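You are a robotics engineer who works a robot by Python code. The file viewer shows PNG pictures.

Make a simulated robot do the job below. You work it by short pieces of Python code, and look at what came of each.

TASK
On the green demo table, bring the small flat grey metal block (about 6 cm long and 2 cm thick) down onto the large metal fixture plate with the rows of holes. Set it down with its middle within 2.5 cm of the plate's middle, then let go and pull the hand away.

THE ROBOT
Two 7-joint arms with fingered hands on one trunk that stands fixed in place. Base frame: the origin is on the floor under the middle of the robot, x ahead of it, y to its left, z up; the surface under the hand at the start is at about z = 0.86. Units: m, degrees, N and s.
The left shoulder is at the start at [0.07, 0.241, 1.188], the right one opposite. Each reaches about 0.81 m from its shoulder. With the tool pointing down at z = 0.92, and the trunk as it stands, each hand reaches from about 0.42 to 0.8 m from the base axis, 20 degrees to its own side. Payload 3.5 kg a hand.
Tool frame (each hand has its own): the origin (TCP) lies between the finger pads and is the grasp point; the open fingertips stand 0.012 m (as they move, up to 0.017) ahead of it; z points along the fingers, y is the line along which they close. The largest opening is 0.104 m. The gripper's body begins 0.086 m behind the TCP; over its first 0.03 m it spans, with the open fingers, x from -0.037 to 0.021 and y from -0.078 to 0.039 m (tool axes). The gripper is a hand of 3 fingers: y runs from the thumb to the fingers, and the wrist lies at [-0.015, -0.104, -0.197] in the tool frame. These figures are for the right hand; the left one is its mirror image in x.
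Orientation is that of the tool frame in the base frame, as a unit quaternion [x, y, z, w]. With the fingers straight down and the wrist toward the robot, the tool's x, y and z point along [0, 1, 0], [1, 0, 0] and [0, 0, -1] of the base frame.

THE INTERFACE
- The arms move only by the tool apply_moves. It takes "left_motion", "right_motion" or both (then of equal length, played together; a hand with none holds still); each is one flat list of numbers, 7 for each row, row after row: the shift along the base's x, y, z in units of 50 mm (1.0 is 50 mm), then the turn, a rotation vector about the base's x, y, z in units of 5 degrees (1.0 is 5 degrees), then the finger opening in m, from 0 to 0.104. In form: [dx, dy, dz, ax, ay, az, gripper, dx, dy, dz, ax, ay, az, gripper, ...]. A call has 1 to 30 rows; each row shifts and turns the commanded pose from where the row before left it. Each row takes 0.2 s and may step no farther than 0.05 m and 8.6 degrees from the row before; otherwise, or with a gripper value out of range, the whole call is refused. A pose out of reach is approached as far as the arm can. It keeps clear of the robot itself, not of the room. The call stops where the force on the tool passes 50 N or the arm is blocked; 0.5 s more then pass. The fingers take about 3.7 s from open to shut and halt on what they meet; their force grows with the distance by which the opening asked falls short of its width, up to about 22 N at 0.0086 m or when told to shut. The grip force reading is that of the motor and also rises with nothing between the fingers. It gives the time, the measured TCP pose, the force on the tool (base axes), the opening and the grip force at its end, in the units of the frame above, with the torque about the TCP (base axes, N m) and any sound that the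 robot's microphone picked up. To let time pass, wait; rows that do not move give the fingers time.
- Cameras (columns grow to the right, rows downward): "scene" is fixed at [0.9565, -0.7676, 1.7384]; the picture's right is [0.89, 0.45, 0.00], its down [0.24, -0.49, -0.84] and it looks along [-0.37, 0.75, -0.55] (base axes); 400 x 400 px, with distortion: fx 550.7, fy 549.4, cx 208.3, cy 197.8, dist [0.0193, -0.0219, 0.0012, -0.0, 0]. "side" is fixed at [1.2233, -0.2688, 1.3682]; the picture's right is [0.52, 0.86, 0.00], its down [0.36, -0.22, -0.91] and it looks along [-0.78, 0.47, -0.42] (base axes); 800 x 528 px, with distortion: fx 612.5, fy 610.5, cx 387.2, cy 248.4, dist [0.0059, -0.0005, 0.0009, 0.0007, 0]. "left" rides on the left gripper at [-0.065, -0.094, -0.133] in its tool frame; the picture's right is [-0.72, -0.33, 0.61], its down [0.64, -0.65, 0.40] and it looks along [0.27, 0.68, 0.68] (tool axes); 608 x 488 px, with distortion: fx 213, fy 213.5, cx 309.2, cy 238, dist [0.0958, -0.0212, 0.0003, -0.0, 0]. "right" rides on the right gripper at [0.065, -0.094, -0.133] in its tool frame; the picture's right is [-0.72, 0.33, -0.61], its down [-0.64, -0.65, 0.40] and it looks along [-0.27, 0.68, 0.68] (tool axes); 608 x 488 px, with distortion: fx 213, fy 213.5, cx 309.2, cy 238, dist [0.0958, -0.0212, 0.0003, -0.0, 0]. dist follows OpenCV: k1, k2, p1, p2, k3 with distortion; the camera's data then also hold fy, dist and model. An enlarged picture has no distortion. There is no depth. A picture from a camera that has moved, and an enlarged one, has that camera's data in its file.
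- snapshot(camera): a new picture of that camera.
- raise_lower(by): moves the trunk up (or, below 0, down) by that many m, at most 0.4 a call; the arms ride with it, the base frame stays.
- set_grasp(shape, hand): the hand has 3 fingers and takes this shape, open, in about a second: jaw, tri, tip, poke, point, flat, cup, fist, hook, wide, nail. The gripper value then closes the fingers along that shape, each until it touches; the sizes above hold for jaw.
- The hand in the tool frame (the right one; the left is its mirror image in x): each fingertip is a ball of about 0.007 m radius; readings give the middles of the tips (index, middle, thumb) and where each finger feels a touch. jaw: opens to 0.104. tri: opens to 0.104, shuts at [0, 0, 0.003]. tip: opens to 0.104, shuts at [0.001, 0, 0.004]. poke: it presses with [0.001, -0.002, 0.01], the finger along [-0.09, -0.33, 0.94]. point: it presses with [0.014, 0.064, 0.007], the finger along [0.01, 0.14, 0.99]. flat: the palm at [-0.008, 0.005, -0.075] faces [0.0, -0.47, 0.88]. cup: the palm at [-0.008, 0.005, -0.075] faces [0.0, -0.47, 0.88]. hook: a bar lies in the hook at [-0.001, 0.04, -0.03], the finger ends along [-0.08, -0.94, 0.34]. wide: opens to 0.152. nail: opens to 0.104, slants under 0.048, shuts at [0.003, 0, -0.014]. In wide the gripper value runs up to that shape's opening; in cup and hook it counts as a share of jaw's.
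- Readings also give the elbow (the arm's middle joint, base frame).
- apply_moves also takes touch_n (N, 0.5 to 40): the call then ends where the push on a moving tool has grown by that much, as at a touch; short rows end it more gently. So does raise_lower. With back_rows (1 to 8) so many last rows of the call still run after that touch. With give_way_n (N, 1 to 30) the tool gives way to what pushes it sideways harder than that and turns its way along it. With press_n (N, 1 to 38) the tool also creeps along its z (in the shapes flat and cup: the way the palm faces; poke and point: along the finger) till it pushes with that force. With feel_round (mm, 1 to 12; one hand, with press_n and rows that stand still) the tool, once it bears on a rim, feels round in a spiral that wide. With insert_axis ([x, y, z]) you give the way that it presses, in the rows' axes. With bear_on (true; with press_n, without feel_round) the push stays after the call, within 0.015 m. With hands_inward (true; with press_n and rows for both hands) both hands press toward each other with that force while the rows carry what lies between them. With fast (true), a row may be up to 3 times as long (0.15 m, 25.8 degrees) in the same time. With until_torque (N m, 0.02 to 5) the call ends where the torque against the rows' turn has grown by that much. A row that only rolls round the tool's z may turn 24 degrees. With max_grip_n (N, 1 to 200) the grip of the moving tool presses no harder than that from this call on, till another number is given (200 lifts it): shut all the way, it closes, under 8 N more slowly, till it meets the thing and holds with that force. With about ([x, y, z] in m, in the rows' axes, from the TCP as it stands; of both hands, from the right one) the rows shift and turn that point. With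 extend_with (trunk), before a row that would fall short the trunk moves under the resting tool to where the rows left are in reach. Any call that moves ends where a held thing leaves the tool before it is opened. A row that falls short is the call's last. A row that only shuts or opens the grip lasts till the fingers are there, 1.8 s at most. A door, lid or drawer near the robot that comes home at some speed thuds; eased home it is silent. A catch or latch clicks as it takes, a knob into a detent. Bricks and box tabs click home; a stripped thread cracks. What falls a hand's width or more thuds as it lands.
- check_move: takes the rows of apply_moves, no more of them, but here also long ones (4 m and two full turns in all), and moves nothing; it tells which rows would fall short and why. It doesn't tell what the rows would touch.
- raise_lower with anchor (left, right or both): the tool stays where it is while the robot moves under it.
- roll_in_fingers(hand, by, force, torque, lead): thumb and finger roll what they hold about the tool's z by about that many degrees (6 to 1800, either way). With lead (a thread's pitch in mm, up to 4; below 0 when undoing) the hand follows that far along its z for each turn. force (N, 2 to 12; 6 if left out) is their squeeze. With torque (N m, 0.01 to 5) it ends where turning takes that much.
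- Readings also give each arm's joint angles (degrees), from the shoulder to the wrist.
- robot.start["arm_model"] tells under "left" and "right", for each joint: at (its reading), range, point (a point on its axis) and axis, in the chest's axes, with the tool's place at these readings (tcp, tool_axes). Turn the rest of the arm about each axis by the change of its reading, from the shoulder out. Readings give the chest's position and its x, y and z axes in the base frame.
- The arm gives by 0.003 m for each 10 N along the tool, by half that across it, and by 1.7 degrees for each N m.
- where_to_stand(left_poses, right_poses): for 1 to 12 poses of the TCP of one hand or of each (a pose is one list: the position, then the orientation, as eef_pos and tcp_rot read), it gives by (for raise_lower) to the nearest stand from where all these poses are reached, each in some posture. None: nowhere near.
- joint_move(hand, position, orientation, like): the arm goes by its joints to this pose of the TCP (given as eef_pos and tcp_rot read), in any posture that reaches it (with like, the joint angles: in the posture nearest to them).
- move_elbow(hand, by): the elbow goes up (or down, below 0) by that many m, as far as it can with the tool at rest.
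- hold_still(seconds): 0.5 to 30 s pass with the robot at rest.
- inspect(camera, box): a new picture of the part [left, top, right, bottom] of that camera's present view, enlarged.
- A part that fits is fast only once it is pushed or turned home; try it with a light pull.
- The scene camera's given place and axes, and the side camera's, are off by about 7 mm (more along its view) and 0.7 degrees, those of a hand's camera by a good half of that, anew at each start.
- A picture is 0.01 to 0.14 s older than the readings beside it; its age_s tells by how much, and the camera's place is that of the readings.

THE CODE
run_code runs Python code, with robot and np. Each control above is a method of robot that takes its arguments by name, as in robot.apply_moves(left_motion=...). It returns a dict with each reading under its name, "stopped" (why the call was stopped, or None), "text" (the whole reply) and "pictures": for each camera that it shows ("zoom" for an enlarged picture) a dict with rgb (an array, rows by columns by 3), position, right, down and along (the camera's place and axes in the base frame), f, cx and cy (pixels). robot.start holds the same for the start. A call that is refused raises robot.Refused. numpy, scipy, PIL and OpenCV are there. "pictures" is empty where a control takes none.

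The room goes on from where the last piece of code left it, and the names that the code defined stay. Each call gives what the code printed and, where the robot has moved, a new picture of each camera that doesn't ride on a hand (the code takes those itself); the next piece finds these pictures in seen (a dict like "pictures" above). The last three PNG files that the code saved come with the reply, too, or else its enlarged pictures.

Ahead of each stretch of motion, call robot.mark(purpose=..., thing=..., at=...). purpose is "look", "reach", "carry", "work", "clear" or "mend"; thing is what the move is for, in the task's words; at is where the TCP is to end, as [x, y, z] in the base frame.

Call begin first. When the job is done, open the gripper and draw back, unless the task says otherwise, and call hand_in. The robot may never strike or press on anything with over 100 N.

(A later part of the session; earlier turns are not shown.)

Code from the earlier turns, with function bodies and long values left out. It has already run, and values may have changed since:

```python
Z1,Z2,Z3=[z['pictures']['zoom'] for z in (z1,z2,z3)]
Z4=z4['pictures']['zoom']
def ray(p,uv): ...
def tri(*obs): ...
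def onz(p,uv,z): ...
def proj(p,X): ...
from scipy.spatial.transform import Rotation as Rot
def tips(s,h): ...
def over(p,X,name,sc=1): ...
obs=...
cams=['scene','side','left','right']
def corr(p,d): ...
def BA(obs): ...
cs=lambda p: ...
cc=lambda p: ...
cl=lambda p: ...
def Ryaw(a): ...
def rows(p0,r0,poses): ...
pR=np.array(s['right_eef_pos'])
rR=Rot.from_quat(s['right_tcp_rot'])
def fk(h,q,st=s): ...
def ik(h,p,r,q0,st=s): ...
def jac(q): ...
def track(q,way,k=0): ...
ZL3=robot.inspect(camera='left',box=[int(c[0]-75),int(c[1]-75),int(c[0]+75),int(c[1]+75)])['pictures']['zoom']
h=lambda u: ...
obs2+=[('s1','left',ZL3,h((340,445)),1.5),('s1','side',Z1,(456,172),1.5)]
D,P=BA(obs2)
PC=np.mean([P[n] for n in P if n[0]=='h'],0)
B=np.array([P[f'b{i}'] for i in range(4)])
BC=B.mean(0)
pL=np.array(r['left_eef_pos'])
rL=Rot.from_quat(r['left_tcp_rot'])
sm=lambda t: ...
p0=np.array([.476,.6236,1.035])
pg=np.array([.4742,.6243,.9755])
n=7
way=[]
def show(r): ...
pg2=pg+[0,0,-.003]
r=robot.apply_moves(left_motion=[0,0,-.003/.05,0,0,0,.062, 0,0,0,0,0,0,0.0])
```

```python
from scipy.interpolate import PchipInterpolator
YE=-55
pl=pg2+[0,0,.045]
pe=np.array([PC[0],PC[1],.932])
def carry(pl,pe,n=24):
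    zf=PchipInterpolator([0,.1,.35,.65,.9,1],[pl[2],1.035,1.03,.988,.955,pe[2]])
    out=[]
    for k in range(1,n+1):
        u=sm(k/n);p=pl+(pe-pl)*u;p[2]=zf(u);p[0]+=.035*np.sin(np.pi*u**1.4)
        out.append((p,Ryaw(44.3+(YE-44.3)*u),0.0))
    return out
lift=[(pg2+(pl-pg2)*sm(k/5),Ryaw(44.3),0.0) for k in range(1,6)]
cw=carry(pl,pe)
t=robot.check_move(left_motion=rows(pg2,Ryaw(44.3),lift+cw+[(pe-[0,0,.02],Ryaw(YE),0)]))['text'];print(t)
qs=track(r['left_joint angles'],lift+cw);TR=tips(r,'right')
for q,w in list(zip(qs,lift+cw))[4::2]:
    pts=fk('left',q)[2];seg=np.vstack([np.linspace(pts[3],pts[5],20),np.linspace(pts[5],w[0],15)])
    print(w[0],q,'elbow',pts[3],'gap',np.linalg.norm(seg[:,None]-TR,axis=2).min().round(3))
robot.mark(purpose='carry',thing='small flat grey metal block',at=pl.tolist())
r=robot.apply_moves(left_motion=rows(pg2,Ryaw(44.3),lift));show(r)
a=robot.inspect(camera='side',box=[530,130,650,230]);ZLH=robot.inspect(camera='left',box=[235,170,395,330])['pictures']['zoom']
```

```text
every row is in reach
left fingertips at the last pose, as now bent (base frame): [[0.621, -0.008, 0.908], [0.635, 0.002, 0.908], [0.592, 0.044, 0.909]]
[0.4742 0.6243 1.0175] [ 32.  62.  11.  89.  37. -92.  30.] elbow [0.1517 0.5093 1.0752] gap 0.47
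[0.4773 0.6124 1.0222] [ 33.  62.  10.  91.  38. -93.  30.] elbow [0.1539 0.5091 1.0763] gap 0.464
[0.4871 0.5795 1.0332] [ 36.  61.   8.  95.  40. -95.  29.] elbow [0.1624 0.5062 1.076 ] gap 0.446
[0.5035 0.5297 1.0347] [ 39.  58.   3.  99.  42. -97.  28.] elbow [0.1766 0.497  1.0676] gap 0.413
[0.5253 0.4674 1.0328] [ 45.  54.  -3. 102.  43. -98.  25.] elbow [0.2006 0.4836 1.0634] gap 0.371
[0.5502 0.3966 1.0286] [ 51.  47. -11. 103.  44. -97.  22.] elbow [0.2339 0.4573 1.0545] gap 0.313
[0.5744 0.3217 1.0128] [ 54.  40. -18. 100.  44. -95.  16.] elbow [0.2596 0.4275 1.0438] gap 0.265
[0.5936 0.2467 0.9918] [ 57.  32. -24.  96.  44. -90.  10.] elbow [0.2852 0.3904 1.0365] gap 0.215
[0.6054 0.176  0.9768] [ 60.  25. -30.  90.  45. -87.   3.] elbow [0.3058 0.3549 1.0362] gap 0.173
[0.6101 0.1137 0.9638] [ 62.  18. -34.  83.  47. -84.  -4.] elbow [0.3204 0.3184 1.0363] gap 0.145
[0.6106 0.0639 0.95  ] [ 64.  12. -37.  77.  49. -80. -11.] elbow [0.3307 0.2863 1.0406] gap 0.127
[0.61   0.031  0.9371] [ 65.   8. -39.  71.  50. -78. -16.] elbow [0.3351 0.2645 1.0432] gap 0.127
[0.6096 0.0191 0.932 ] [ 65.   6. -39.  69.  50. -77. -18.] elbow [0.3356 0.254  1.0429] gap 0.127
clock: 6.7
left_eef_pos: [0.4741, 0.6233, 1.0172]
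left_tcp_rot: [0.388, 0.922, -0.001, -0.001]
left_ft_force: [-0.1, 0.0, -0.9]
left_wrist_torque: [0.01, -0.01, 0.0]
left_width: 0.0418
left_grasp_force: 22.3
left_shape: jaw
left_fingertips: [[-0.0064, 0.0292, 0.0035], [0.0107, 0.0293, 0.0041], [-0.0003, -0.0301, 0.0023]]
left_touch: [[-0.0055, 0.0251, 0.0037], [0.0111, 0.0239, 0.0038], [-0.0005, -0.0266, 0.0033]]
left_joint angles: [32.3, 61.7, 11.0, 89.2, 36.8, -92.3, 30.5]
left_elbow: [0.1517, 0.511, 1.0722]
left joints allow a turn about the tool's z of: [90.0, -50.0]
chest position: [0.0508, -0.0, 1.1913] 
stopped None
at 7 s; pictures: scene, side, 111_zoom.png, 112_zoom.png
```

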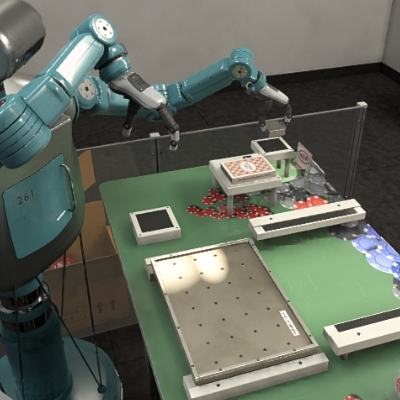

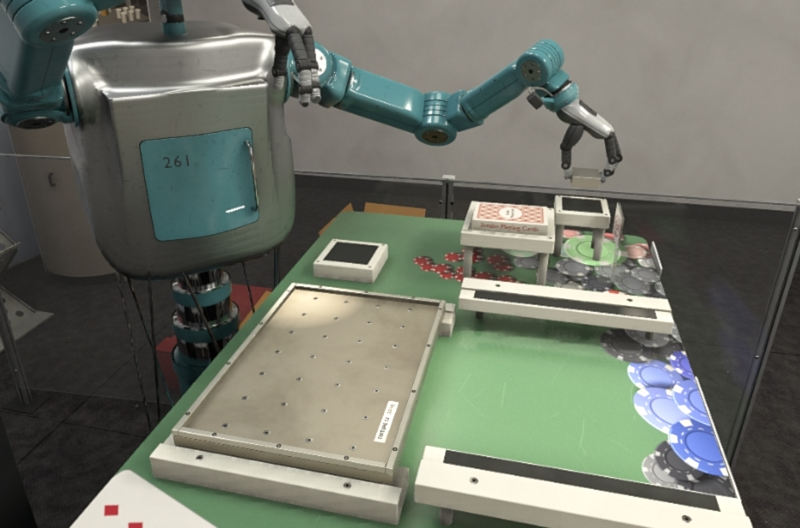

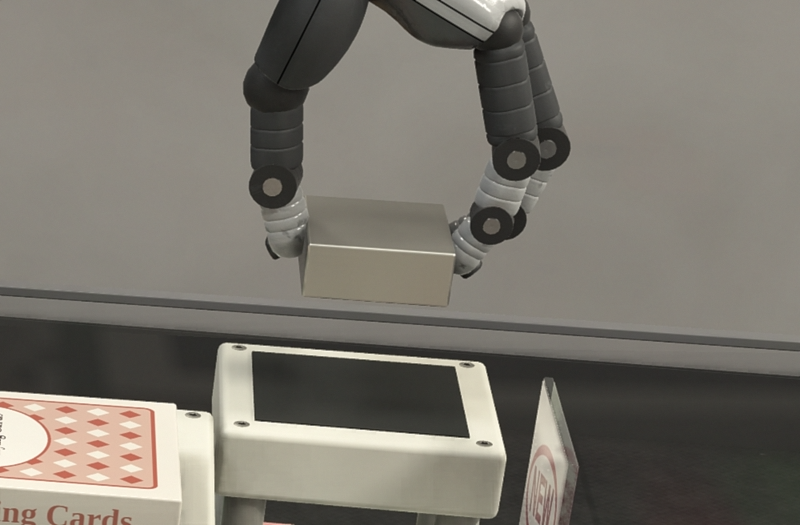

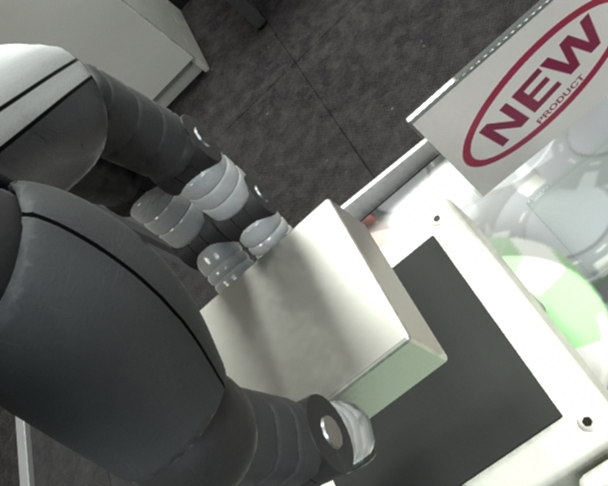

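```python
m=rows(pl,Ryaw(44.3),cw)
t=robot.check_move(left_motion=m)['text'];print(t)
assert t.startswith('every row')
robot.mark(purpose='carry',thing='small flat grey metal block',at=pe.tolist())
r=robot.apply_moves(left_motion=m);show(r)
ZP1=robot.inspect(camera='side',box=[130,250,480,528])['pictures']['zoom'];ZP2=robot.inspect(camera='scene',box=[135,220,335,400])['pictures']['zoom'];ZP3=robot.inspect(camera='left',box=[200,120,480,380])['pictures']['zoom']
```

```text
every row is in reach
left fingertips at the last pose, as now bent (base frame): [[0.621, -0.008, 0.928], [0.635, 0.002, 0.928], [0.592, 0.044, 0.929]]
clock: 12.0
left_eef_pos: [0.6087, 0.0193, 0.9317]
left_tcp_rot: [0.954, 0.3, 0.0, 0.0]
left_ft_force: [-0.1, 0.1, -1.4]
left_wrist_torque: [0.02, -0.01, -0.01]
left_width: 0.0412
left_grasp_force: 22.2
left_shape: jaw
left_fingertips: [[-0.0055, 0.028, 0.0038], [0.0107, 0.0293, 0.0041], [-0.0003, -0.0301, 0.0023]]
left_touch: [[-0.0065, 0.0247, 0.0048], [0.0107, 0.0241, 0.0039], [-0.0002, -0.0258, 0.0034]]
left_joint angles: [65.4, 6.2, -39.2, 68.9, 50.1, -77.1, -17.8]
left_elbow: [0.3328, 0.2542, 1.045]
left joints allow a turn about the tool's z of: [40.0, -120.0]
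chest position: [0.0508, -0.0002, 1.1913] 
stopped None
at 12 s; pictures: scene, side, 116_zoom.png, 117_zoom.png, 118_zoom.png
```

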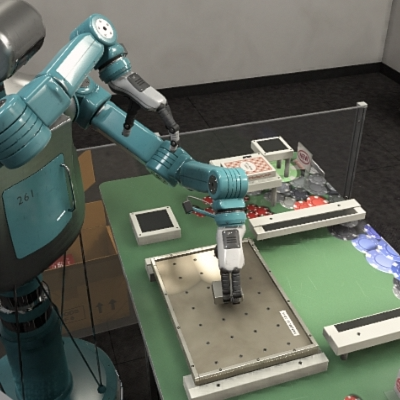

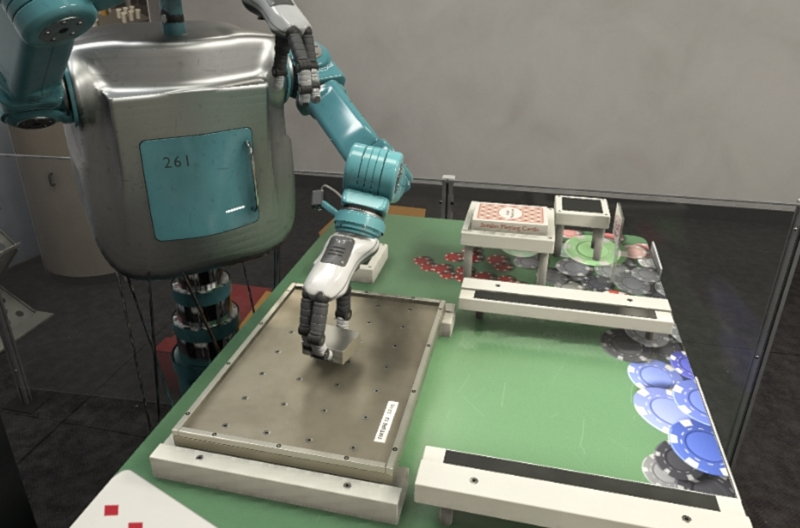

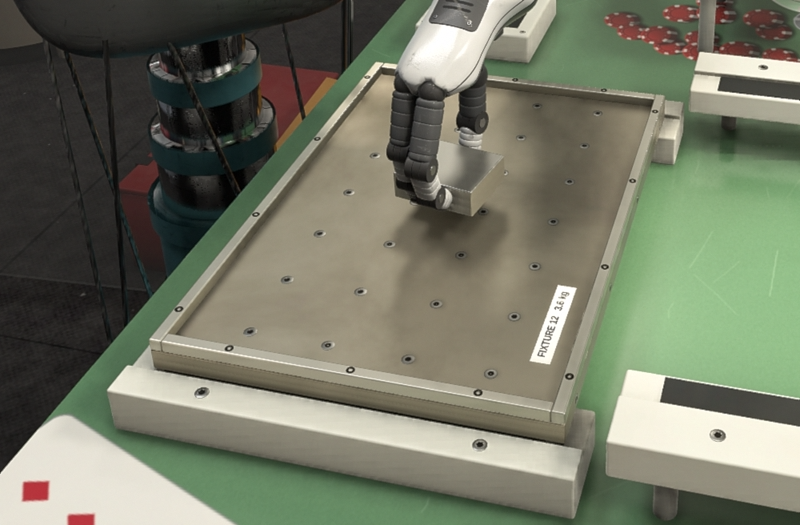

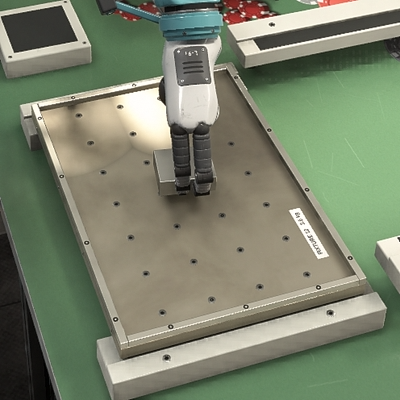

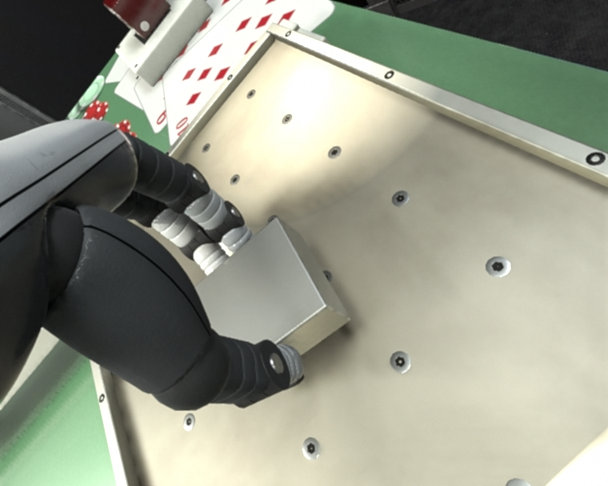

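```python
print('holes',proj(cl(ZP3),np.array([P[n] for n in ('h30','h21','h12','h13','h40','h20')])))
robot.mark(purpose='carry',thing='small flat grey metal block',at=[float(PC[0]),float(PC[1]),.9175])
m=[]
for dz in (.005,.004,.002,.0015,.001,.001,.001,.001,.001,.001,.001): m+=[0,0,-dz/.05,0,0,0,0.0]
r=robot.apply_moves(left_motion=m,touch_n=3.5);show(r)
a=robot.inspect(camera='side',box=[270,300,390,400]);b=robot.inspect(camera='left',box=[235,170,395,330])
```

```text
holes [[398.1341 200.6986]
 [398.3569 365.7971]
 [396.8253 605.1786]
 [288.5976 695.8258]
 [332.5248 154.1671]
 [496.0168 269.8328]]
clock: 14.4
left_eef_pos: [0.6101, 0.0171, 0.9175]
left_tcp_rot: [0.954, 0.3, 0.0, 0.0]
left_ft_force: [-0.6, -0.1, 0.4]
left_wrist_torque: [0.01, 0.02, -0.02]
left_width: 0.0411
left_grasp_force: 21.9
left_shape: jaw
left_fingertips: [[-0.0055, 0.028, 0.0038], [0.0107, 0.0293, 0.0041], [-0.0008, -0.0303, 0.0031]]
left_touch: [[-0.006, 0.0244, 0.0038], [0.0101, 0.0235, 0.0035], [-0.0014, -0.0264, 0.0029]]
left_joint angles: [64.2, 6.1, -39.4, 67.8, 49.8, -75.4, -18.9]
left_elbow: [0.3325, 0.2541, 1.0369]
left joints allow a turn about the tool's z of: [40.0, -120.0]
chest position: [0.0507, -0.0, 1.1913]
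stopped in row 10 (left hand): the force on the tool changed by as much as was asked; the commanded pose now lies on the row's line, as far along as the tool got 
stopped stopped in row 10 (left hand): the force on the tool changed by as much as was asked; the commanded pose now lies on the row's line, as far along as the tool got
at 14 s; pictures: scene, side, 121_zoom.png, 122_zoom.png
```

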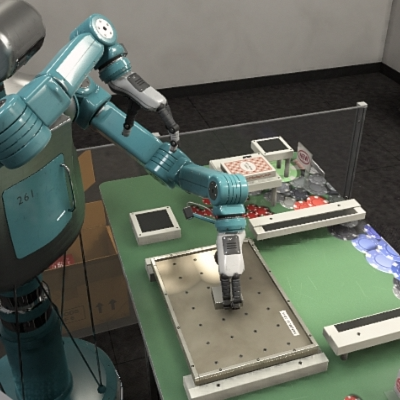

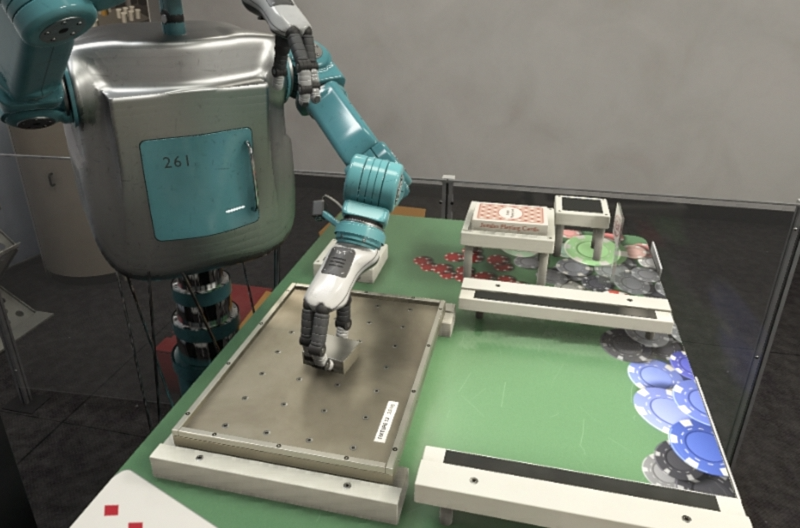

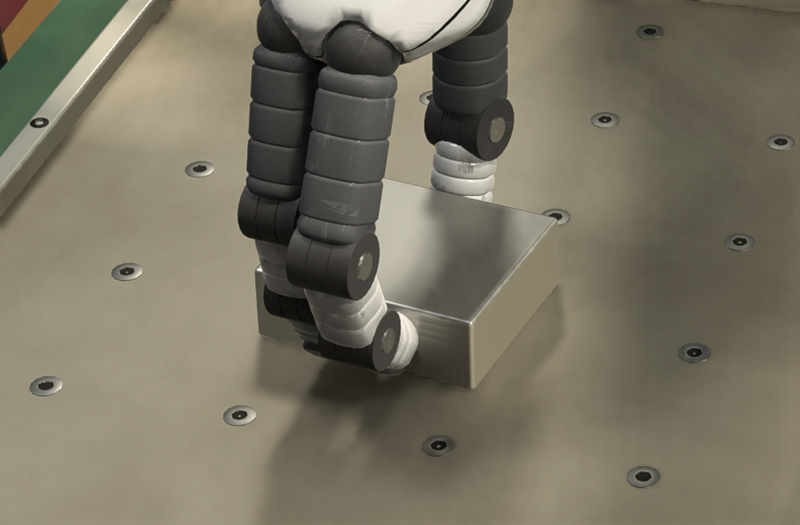

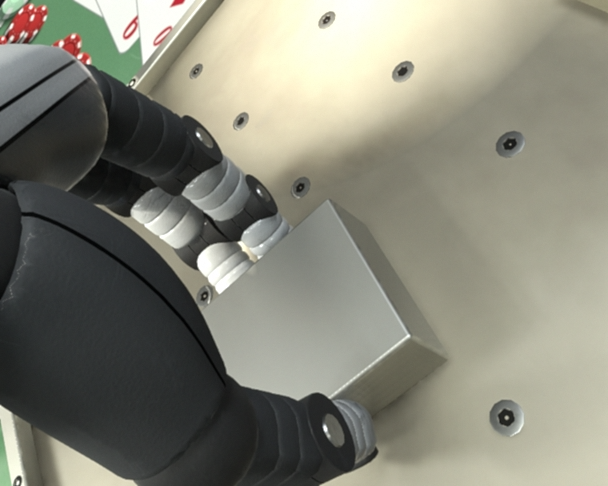

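```python
ZA=a['pictures']['zoom']
mid=(onz(cs(ZA),(257,269),PC[2]+.02)+onz(cs(ZA),(556,219),PC[2]+.02))/2
print('block',mid,'off',np.linalg.norm((mid-PC)[:2]));assert np.linalg.norm((mid-PC)[:2])<.012
p0=np.array(r['left_eef_pos']);R0_=Ryaw(YE)
c1=p0+[0,0,.09];c2=p0+[0,.01,.12];p3=p0+[-.02,.14,.14]
way=[(p0,R0_,.074)]
for k in range(1,12):
    u=sm(k/11);way.append(((1-u)**3*p0+3*(1-u)**2*u*c1+3*(1-u)*u*u*c2+u**3*p3,R0_,.074))
m=rows(p0,R0_,way);m[:6]=[0]*6
t=robot.check_move(left_motion=m)['text'];print(t);assert t.startswith('every row')
gaps=[]
for q,w in zip(track(r['left_joint angles'],way),way):
    pts=fk('left',q)[2];seg=np.vstack([np.linspace(pts[3],pts[5],20),np.linspace(pts[5],w[0],15)])
    gaps.append(np.linalg.norm(seg[:,None]-TR,axis=2).min())
print(np.array(gaps));assert min(gaps)>.095
robot.mark(purpose='clear',thing='small flat grey metal block',at=p3.tolist())
r=robot.apply_moves(left_motion=m);show(r)
ZF1=robot.inspect(camera='side',box=[130,250,480,528])['pictures']['zoom'];ZF2=robot.inspect(camera='scene',box=[135,220,335,400])['pictures']['zoom'];ZF3=robot.inspect(camera='side',box=[520,160,660,280])['pictures']['zoom']
```

```text
block [0.6103 0.0206 0.9227] off 0.0016408649947314306
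every row is in reach
left fingertips at the last pose, as now bent (base frame): [[0.6, 0.133, 1.053], [0.615, 0.142, 1.053], [0.571, 0.183, 1.054]]
[0.1363 0.1306 0.1212 0.1078 0.0955 0.0928 0.1047 0.1176 0.1339 0.1472
 0.1641 0.1681]
Traceback (most recent call last):
  File "code18", line 15, in <module>
    print(np.array(gaps));assert min(gaps)>.095
                                 ^^^^^^^^^^^^^^
AssertionError
at 14 s; pictures: scene, side
```

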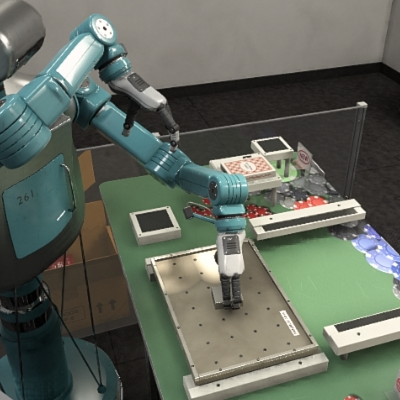

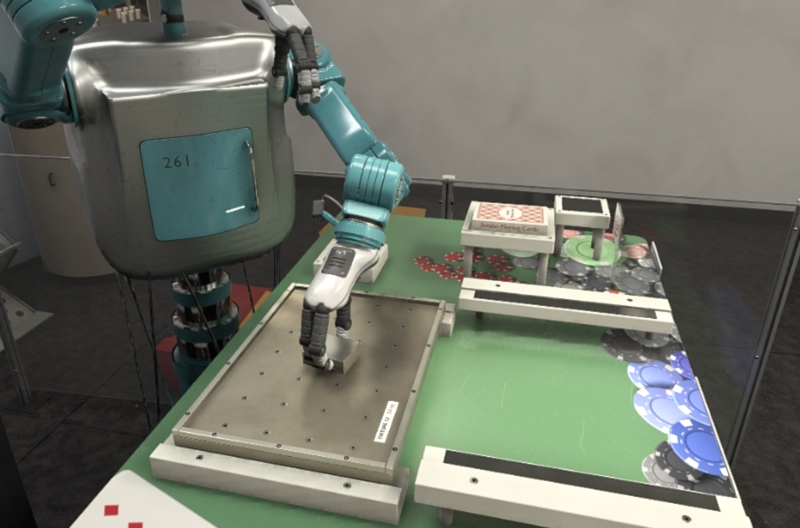

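```python
c1=p0+[0,0,.06];c2=p0+[.015,.06,.085];p3=p0+[-.01,.16,.14]
way=[(p0,R0_,.074)]
for k in range(1,12):
    u=sm(k/11);way.append(((1-u)**3*p0+3*(1-u)**2*u*c1+3*(1-u)*u*u*c2+u**3*p3,R0_,.074))
m=rows(p0,R0_,way);m[:6]=[0]*6
t=robot.check_move(left_motion=m)['text'];print(t);assert t.startswith('every row')
gaps=[]
for q,w in zip(track(r['left_joint angles'],way),way):
    pts=fk('left',q)[2];seg=np.vstack([np.linspace(pts[3],pts[5],20),np.linspace(pts[5],w[0],15)])
    gaps.append(np.linalg.norm(seg[:,None]-TR,axis=2).min())
print(np.array(gaps));assert min(gaps)>.095
robot.mark(purpose='clear',thing='small flat grey metal block',at=p3.tolist())
r=robot.apply_moves(left_motion=m);show(r)
ZF1=robot.inspect(camera='side',box=[130,250,480,528])['pictures']['zoom'];ZF2=robot.inspect(camera='scene',box=[135,220,335,400])['pictures']['zoom'];ZF3=robot.inspect(camera='side',box=[520,160,660,280])['pictures']['zoom']
```

```text
every row is in reach
left fingertips at the last pose, as now bent (base frame): [[0.61, 0.153, 1.053], [0.625, 0.161, 1.053], [0.581, 0.203, 1.054]]
[0.1363 0.1306 0.1253 0.1215 0.1183 0.1188 0.1303 0.1479 0.163  0.1772
 0.186  0.1887]
clock: 18.3
left_eef_pos: [0.5996, 0.1802, 1.0572]
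left_tcp_rot: [0.954, 0.3, 0.0, 0.0]
left_ft_force: [0.3, 0.5, 0.5]
left_wrist_torque: [-0.02, 0.0, -0.03]
left_width: 0.0757
left_grasp_force: 0.1
left_shape: jaw
left_fingertips: [[-0.0064, 0.0445, 0.0041], [0.0112, 0.0435, 0.0045], [-0.0007, -0.0451, 0.0029]]
left_joint angles: [73.1, 23.6, -26.7, 78.0, 64.4, -96.2, -23.2]
left_elbow: [0.3381, 0.3504, 1.0924]
left joints allow a turn about the tool's z of: [50.0, -160.0]
chest position: [0.0506, -0.0001, 1.1913] 
stopped None
at 18 s; pictures: scene, side, 128_zoom.png, 129_zoom.png, 130_zoom.png
```

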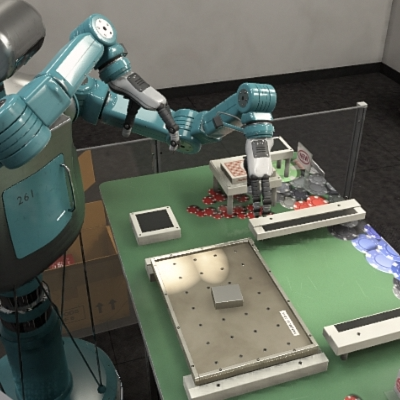

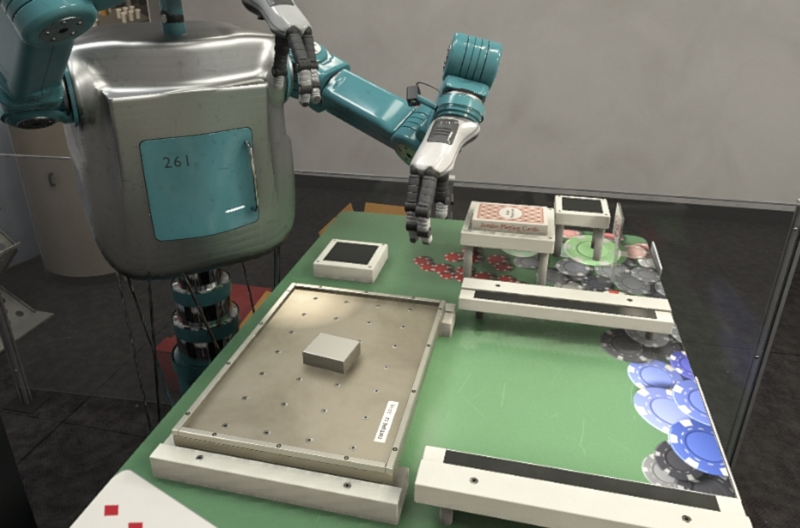

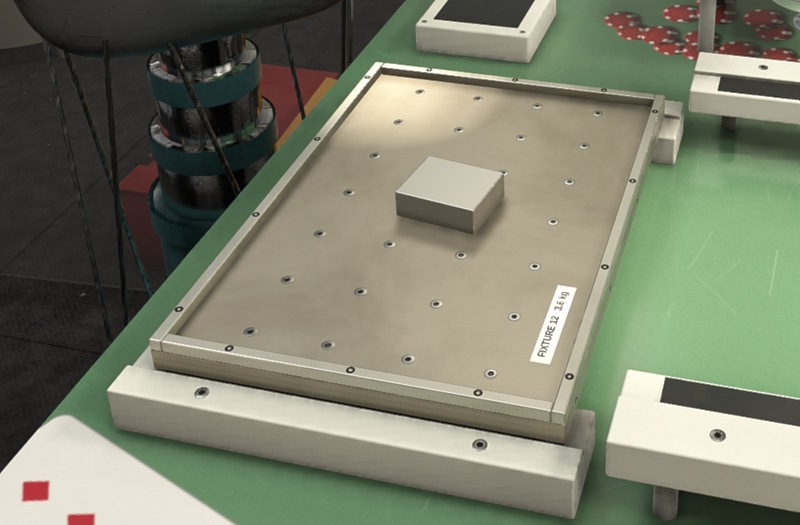

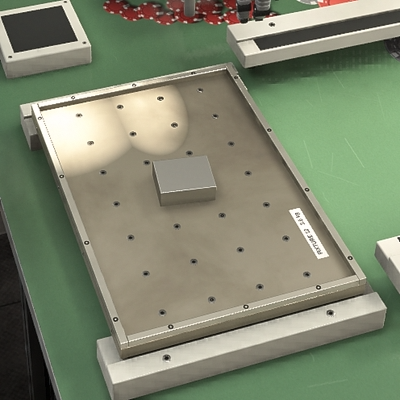

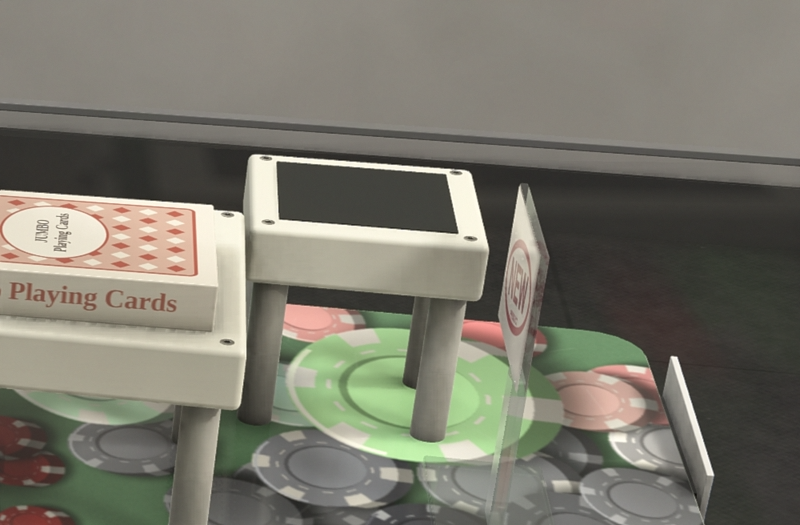

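```python
F=np.array([tri((cs(ZF1),u),(cc(ZF2),v))[0] for u,v in [((430,156),(153,160)),((504,173),(207,155)),((473,211),(216,186)),((395,192),(160,192))]])
cor=np.array([tri((cs(Z3),u),(cc(Z4),np.array(v)/2.5))[0] for u,v in [((375,62),(79,260)),((664,95),(577,156)),((565,416),(916,695)),((150,340),(302,858))]])
print(F,F.mean(0),np.linalg.norm((F.mean(0)-PC)[:2]),np.linalg.norm((F.mean(0)-cor.mean(0))[:2]))
```

```text
[[ 0.5712  0.0243  0.9219]
 [ 0.6198  0.0577  0.9227]
 [ 0.6475  0.0188  0.9221]
 [ 0.5993 -0.0157  0.9217]] [0.6094 0.0213 0.9221] 0.0021934520972028155 0.0029546509234776954
at 18 s; pictures: none, as the robot has not moved
```

Request:
hand_in()

```text
Handed in.
```

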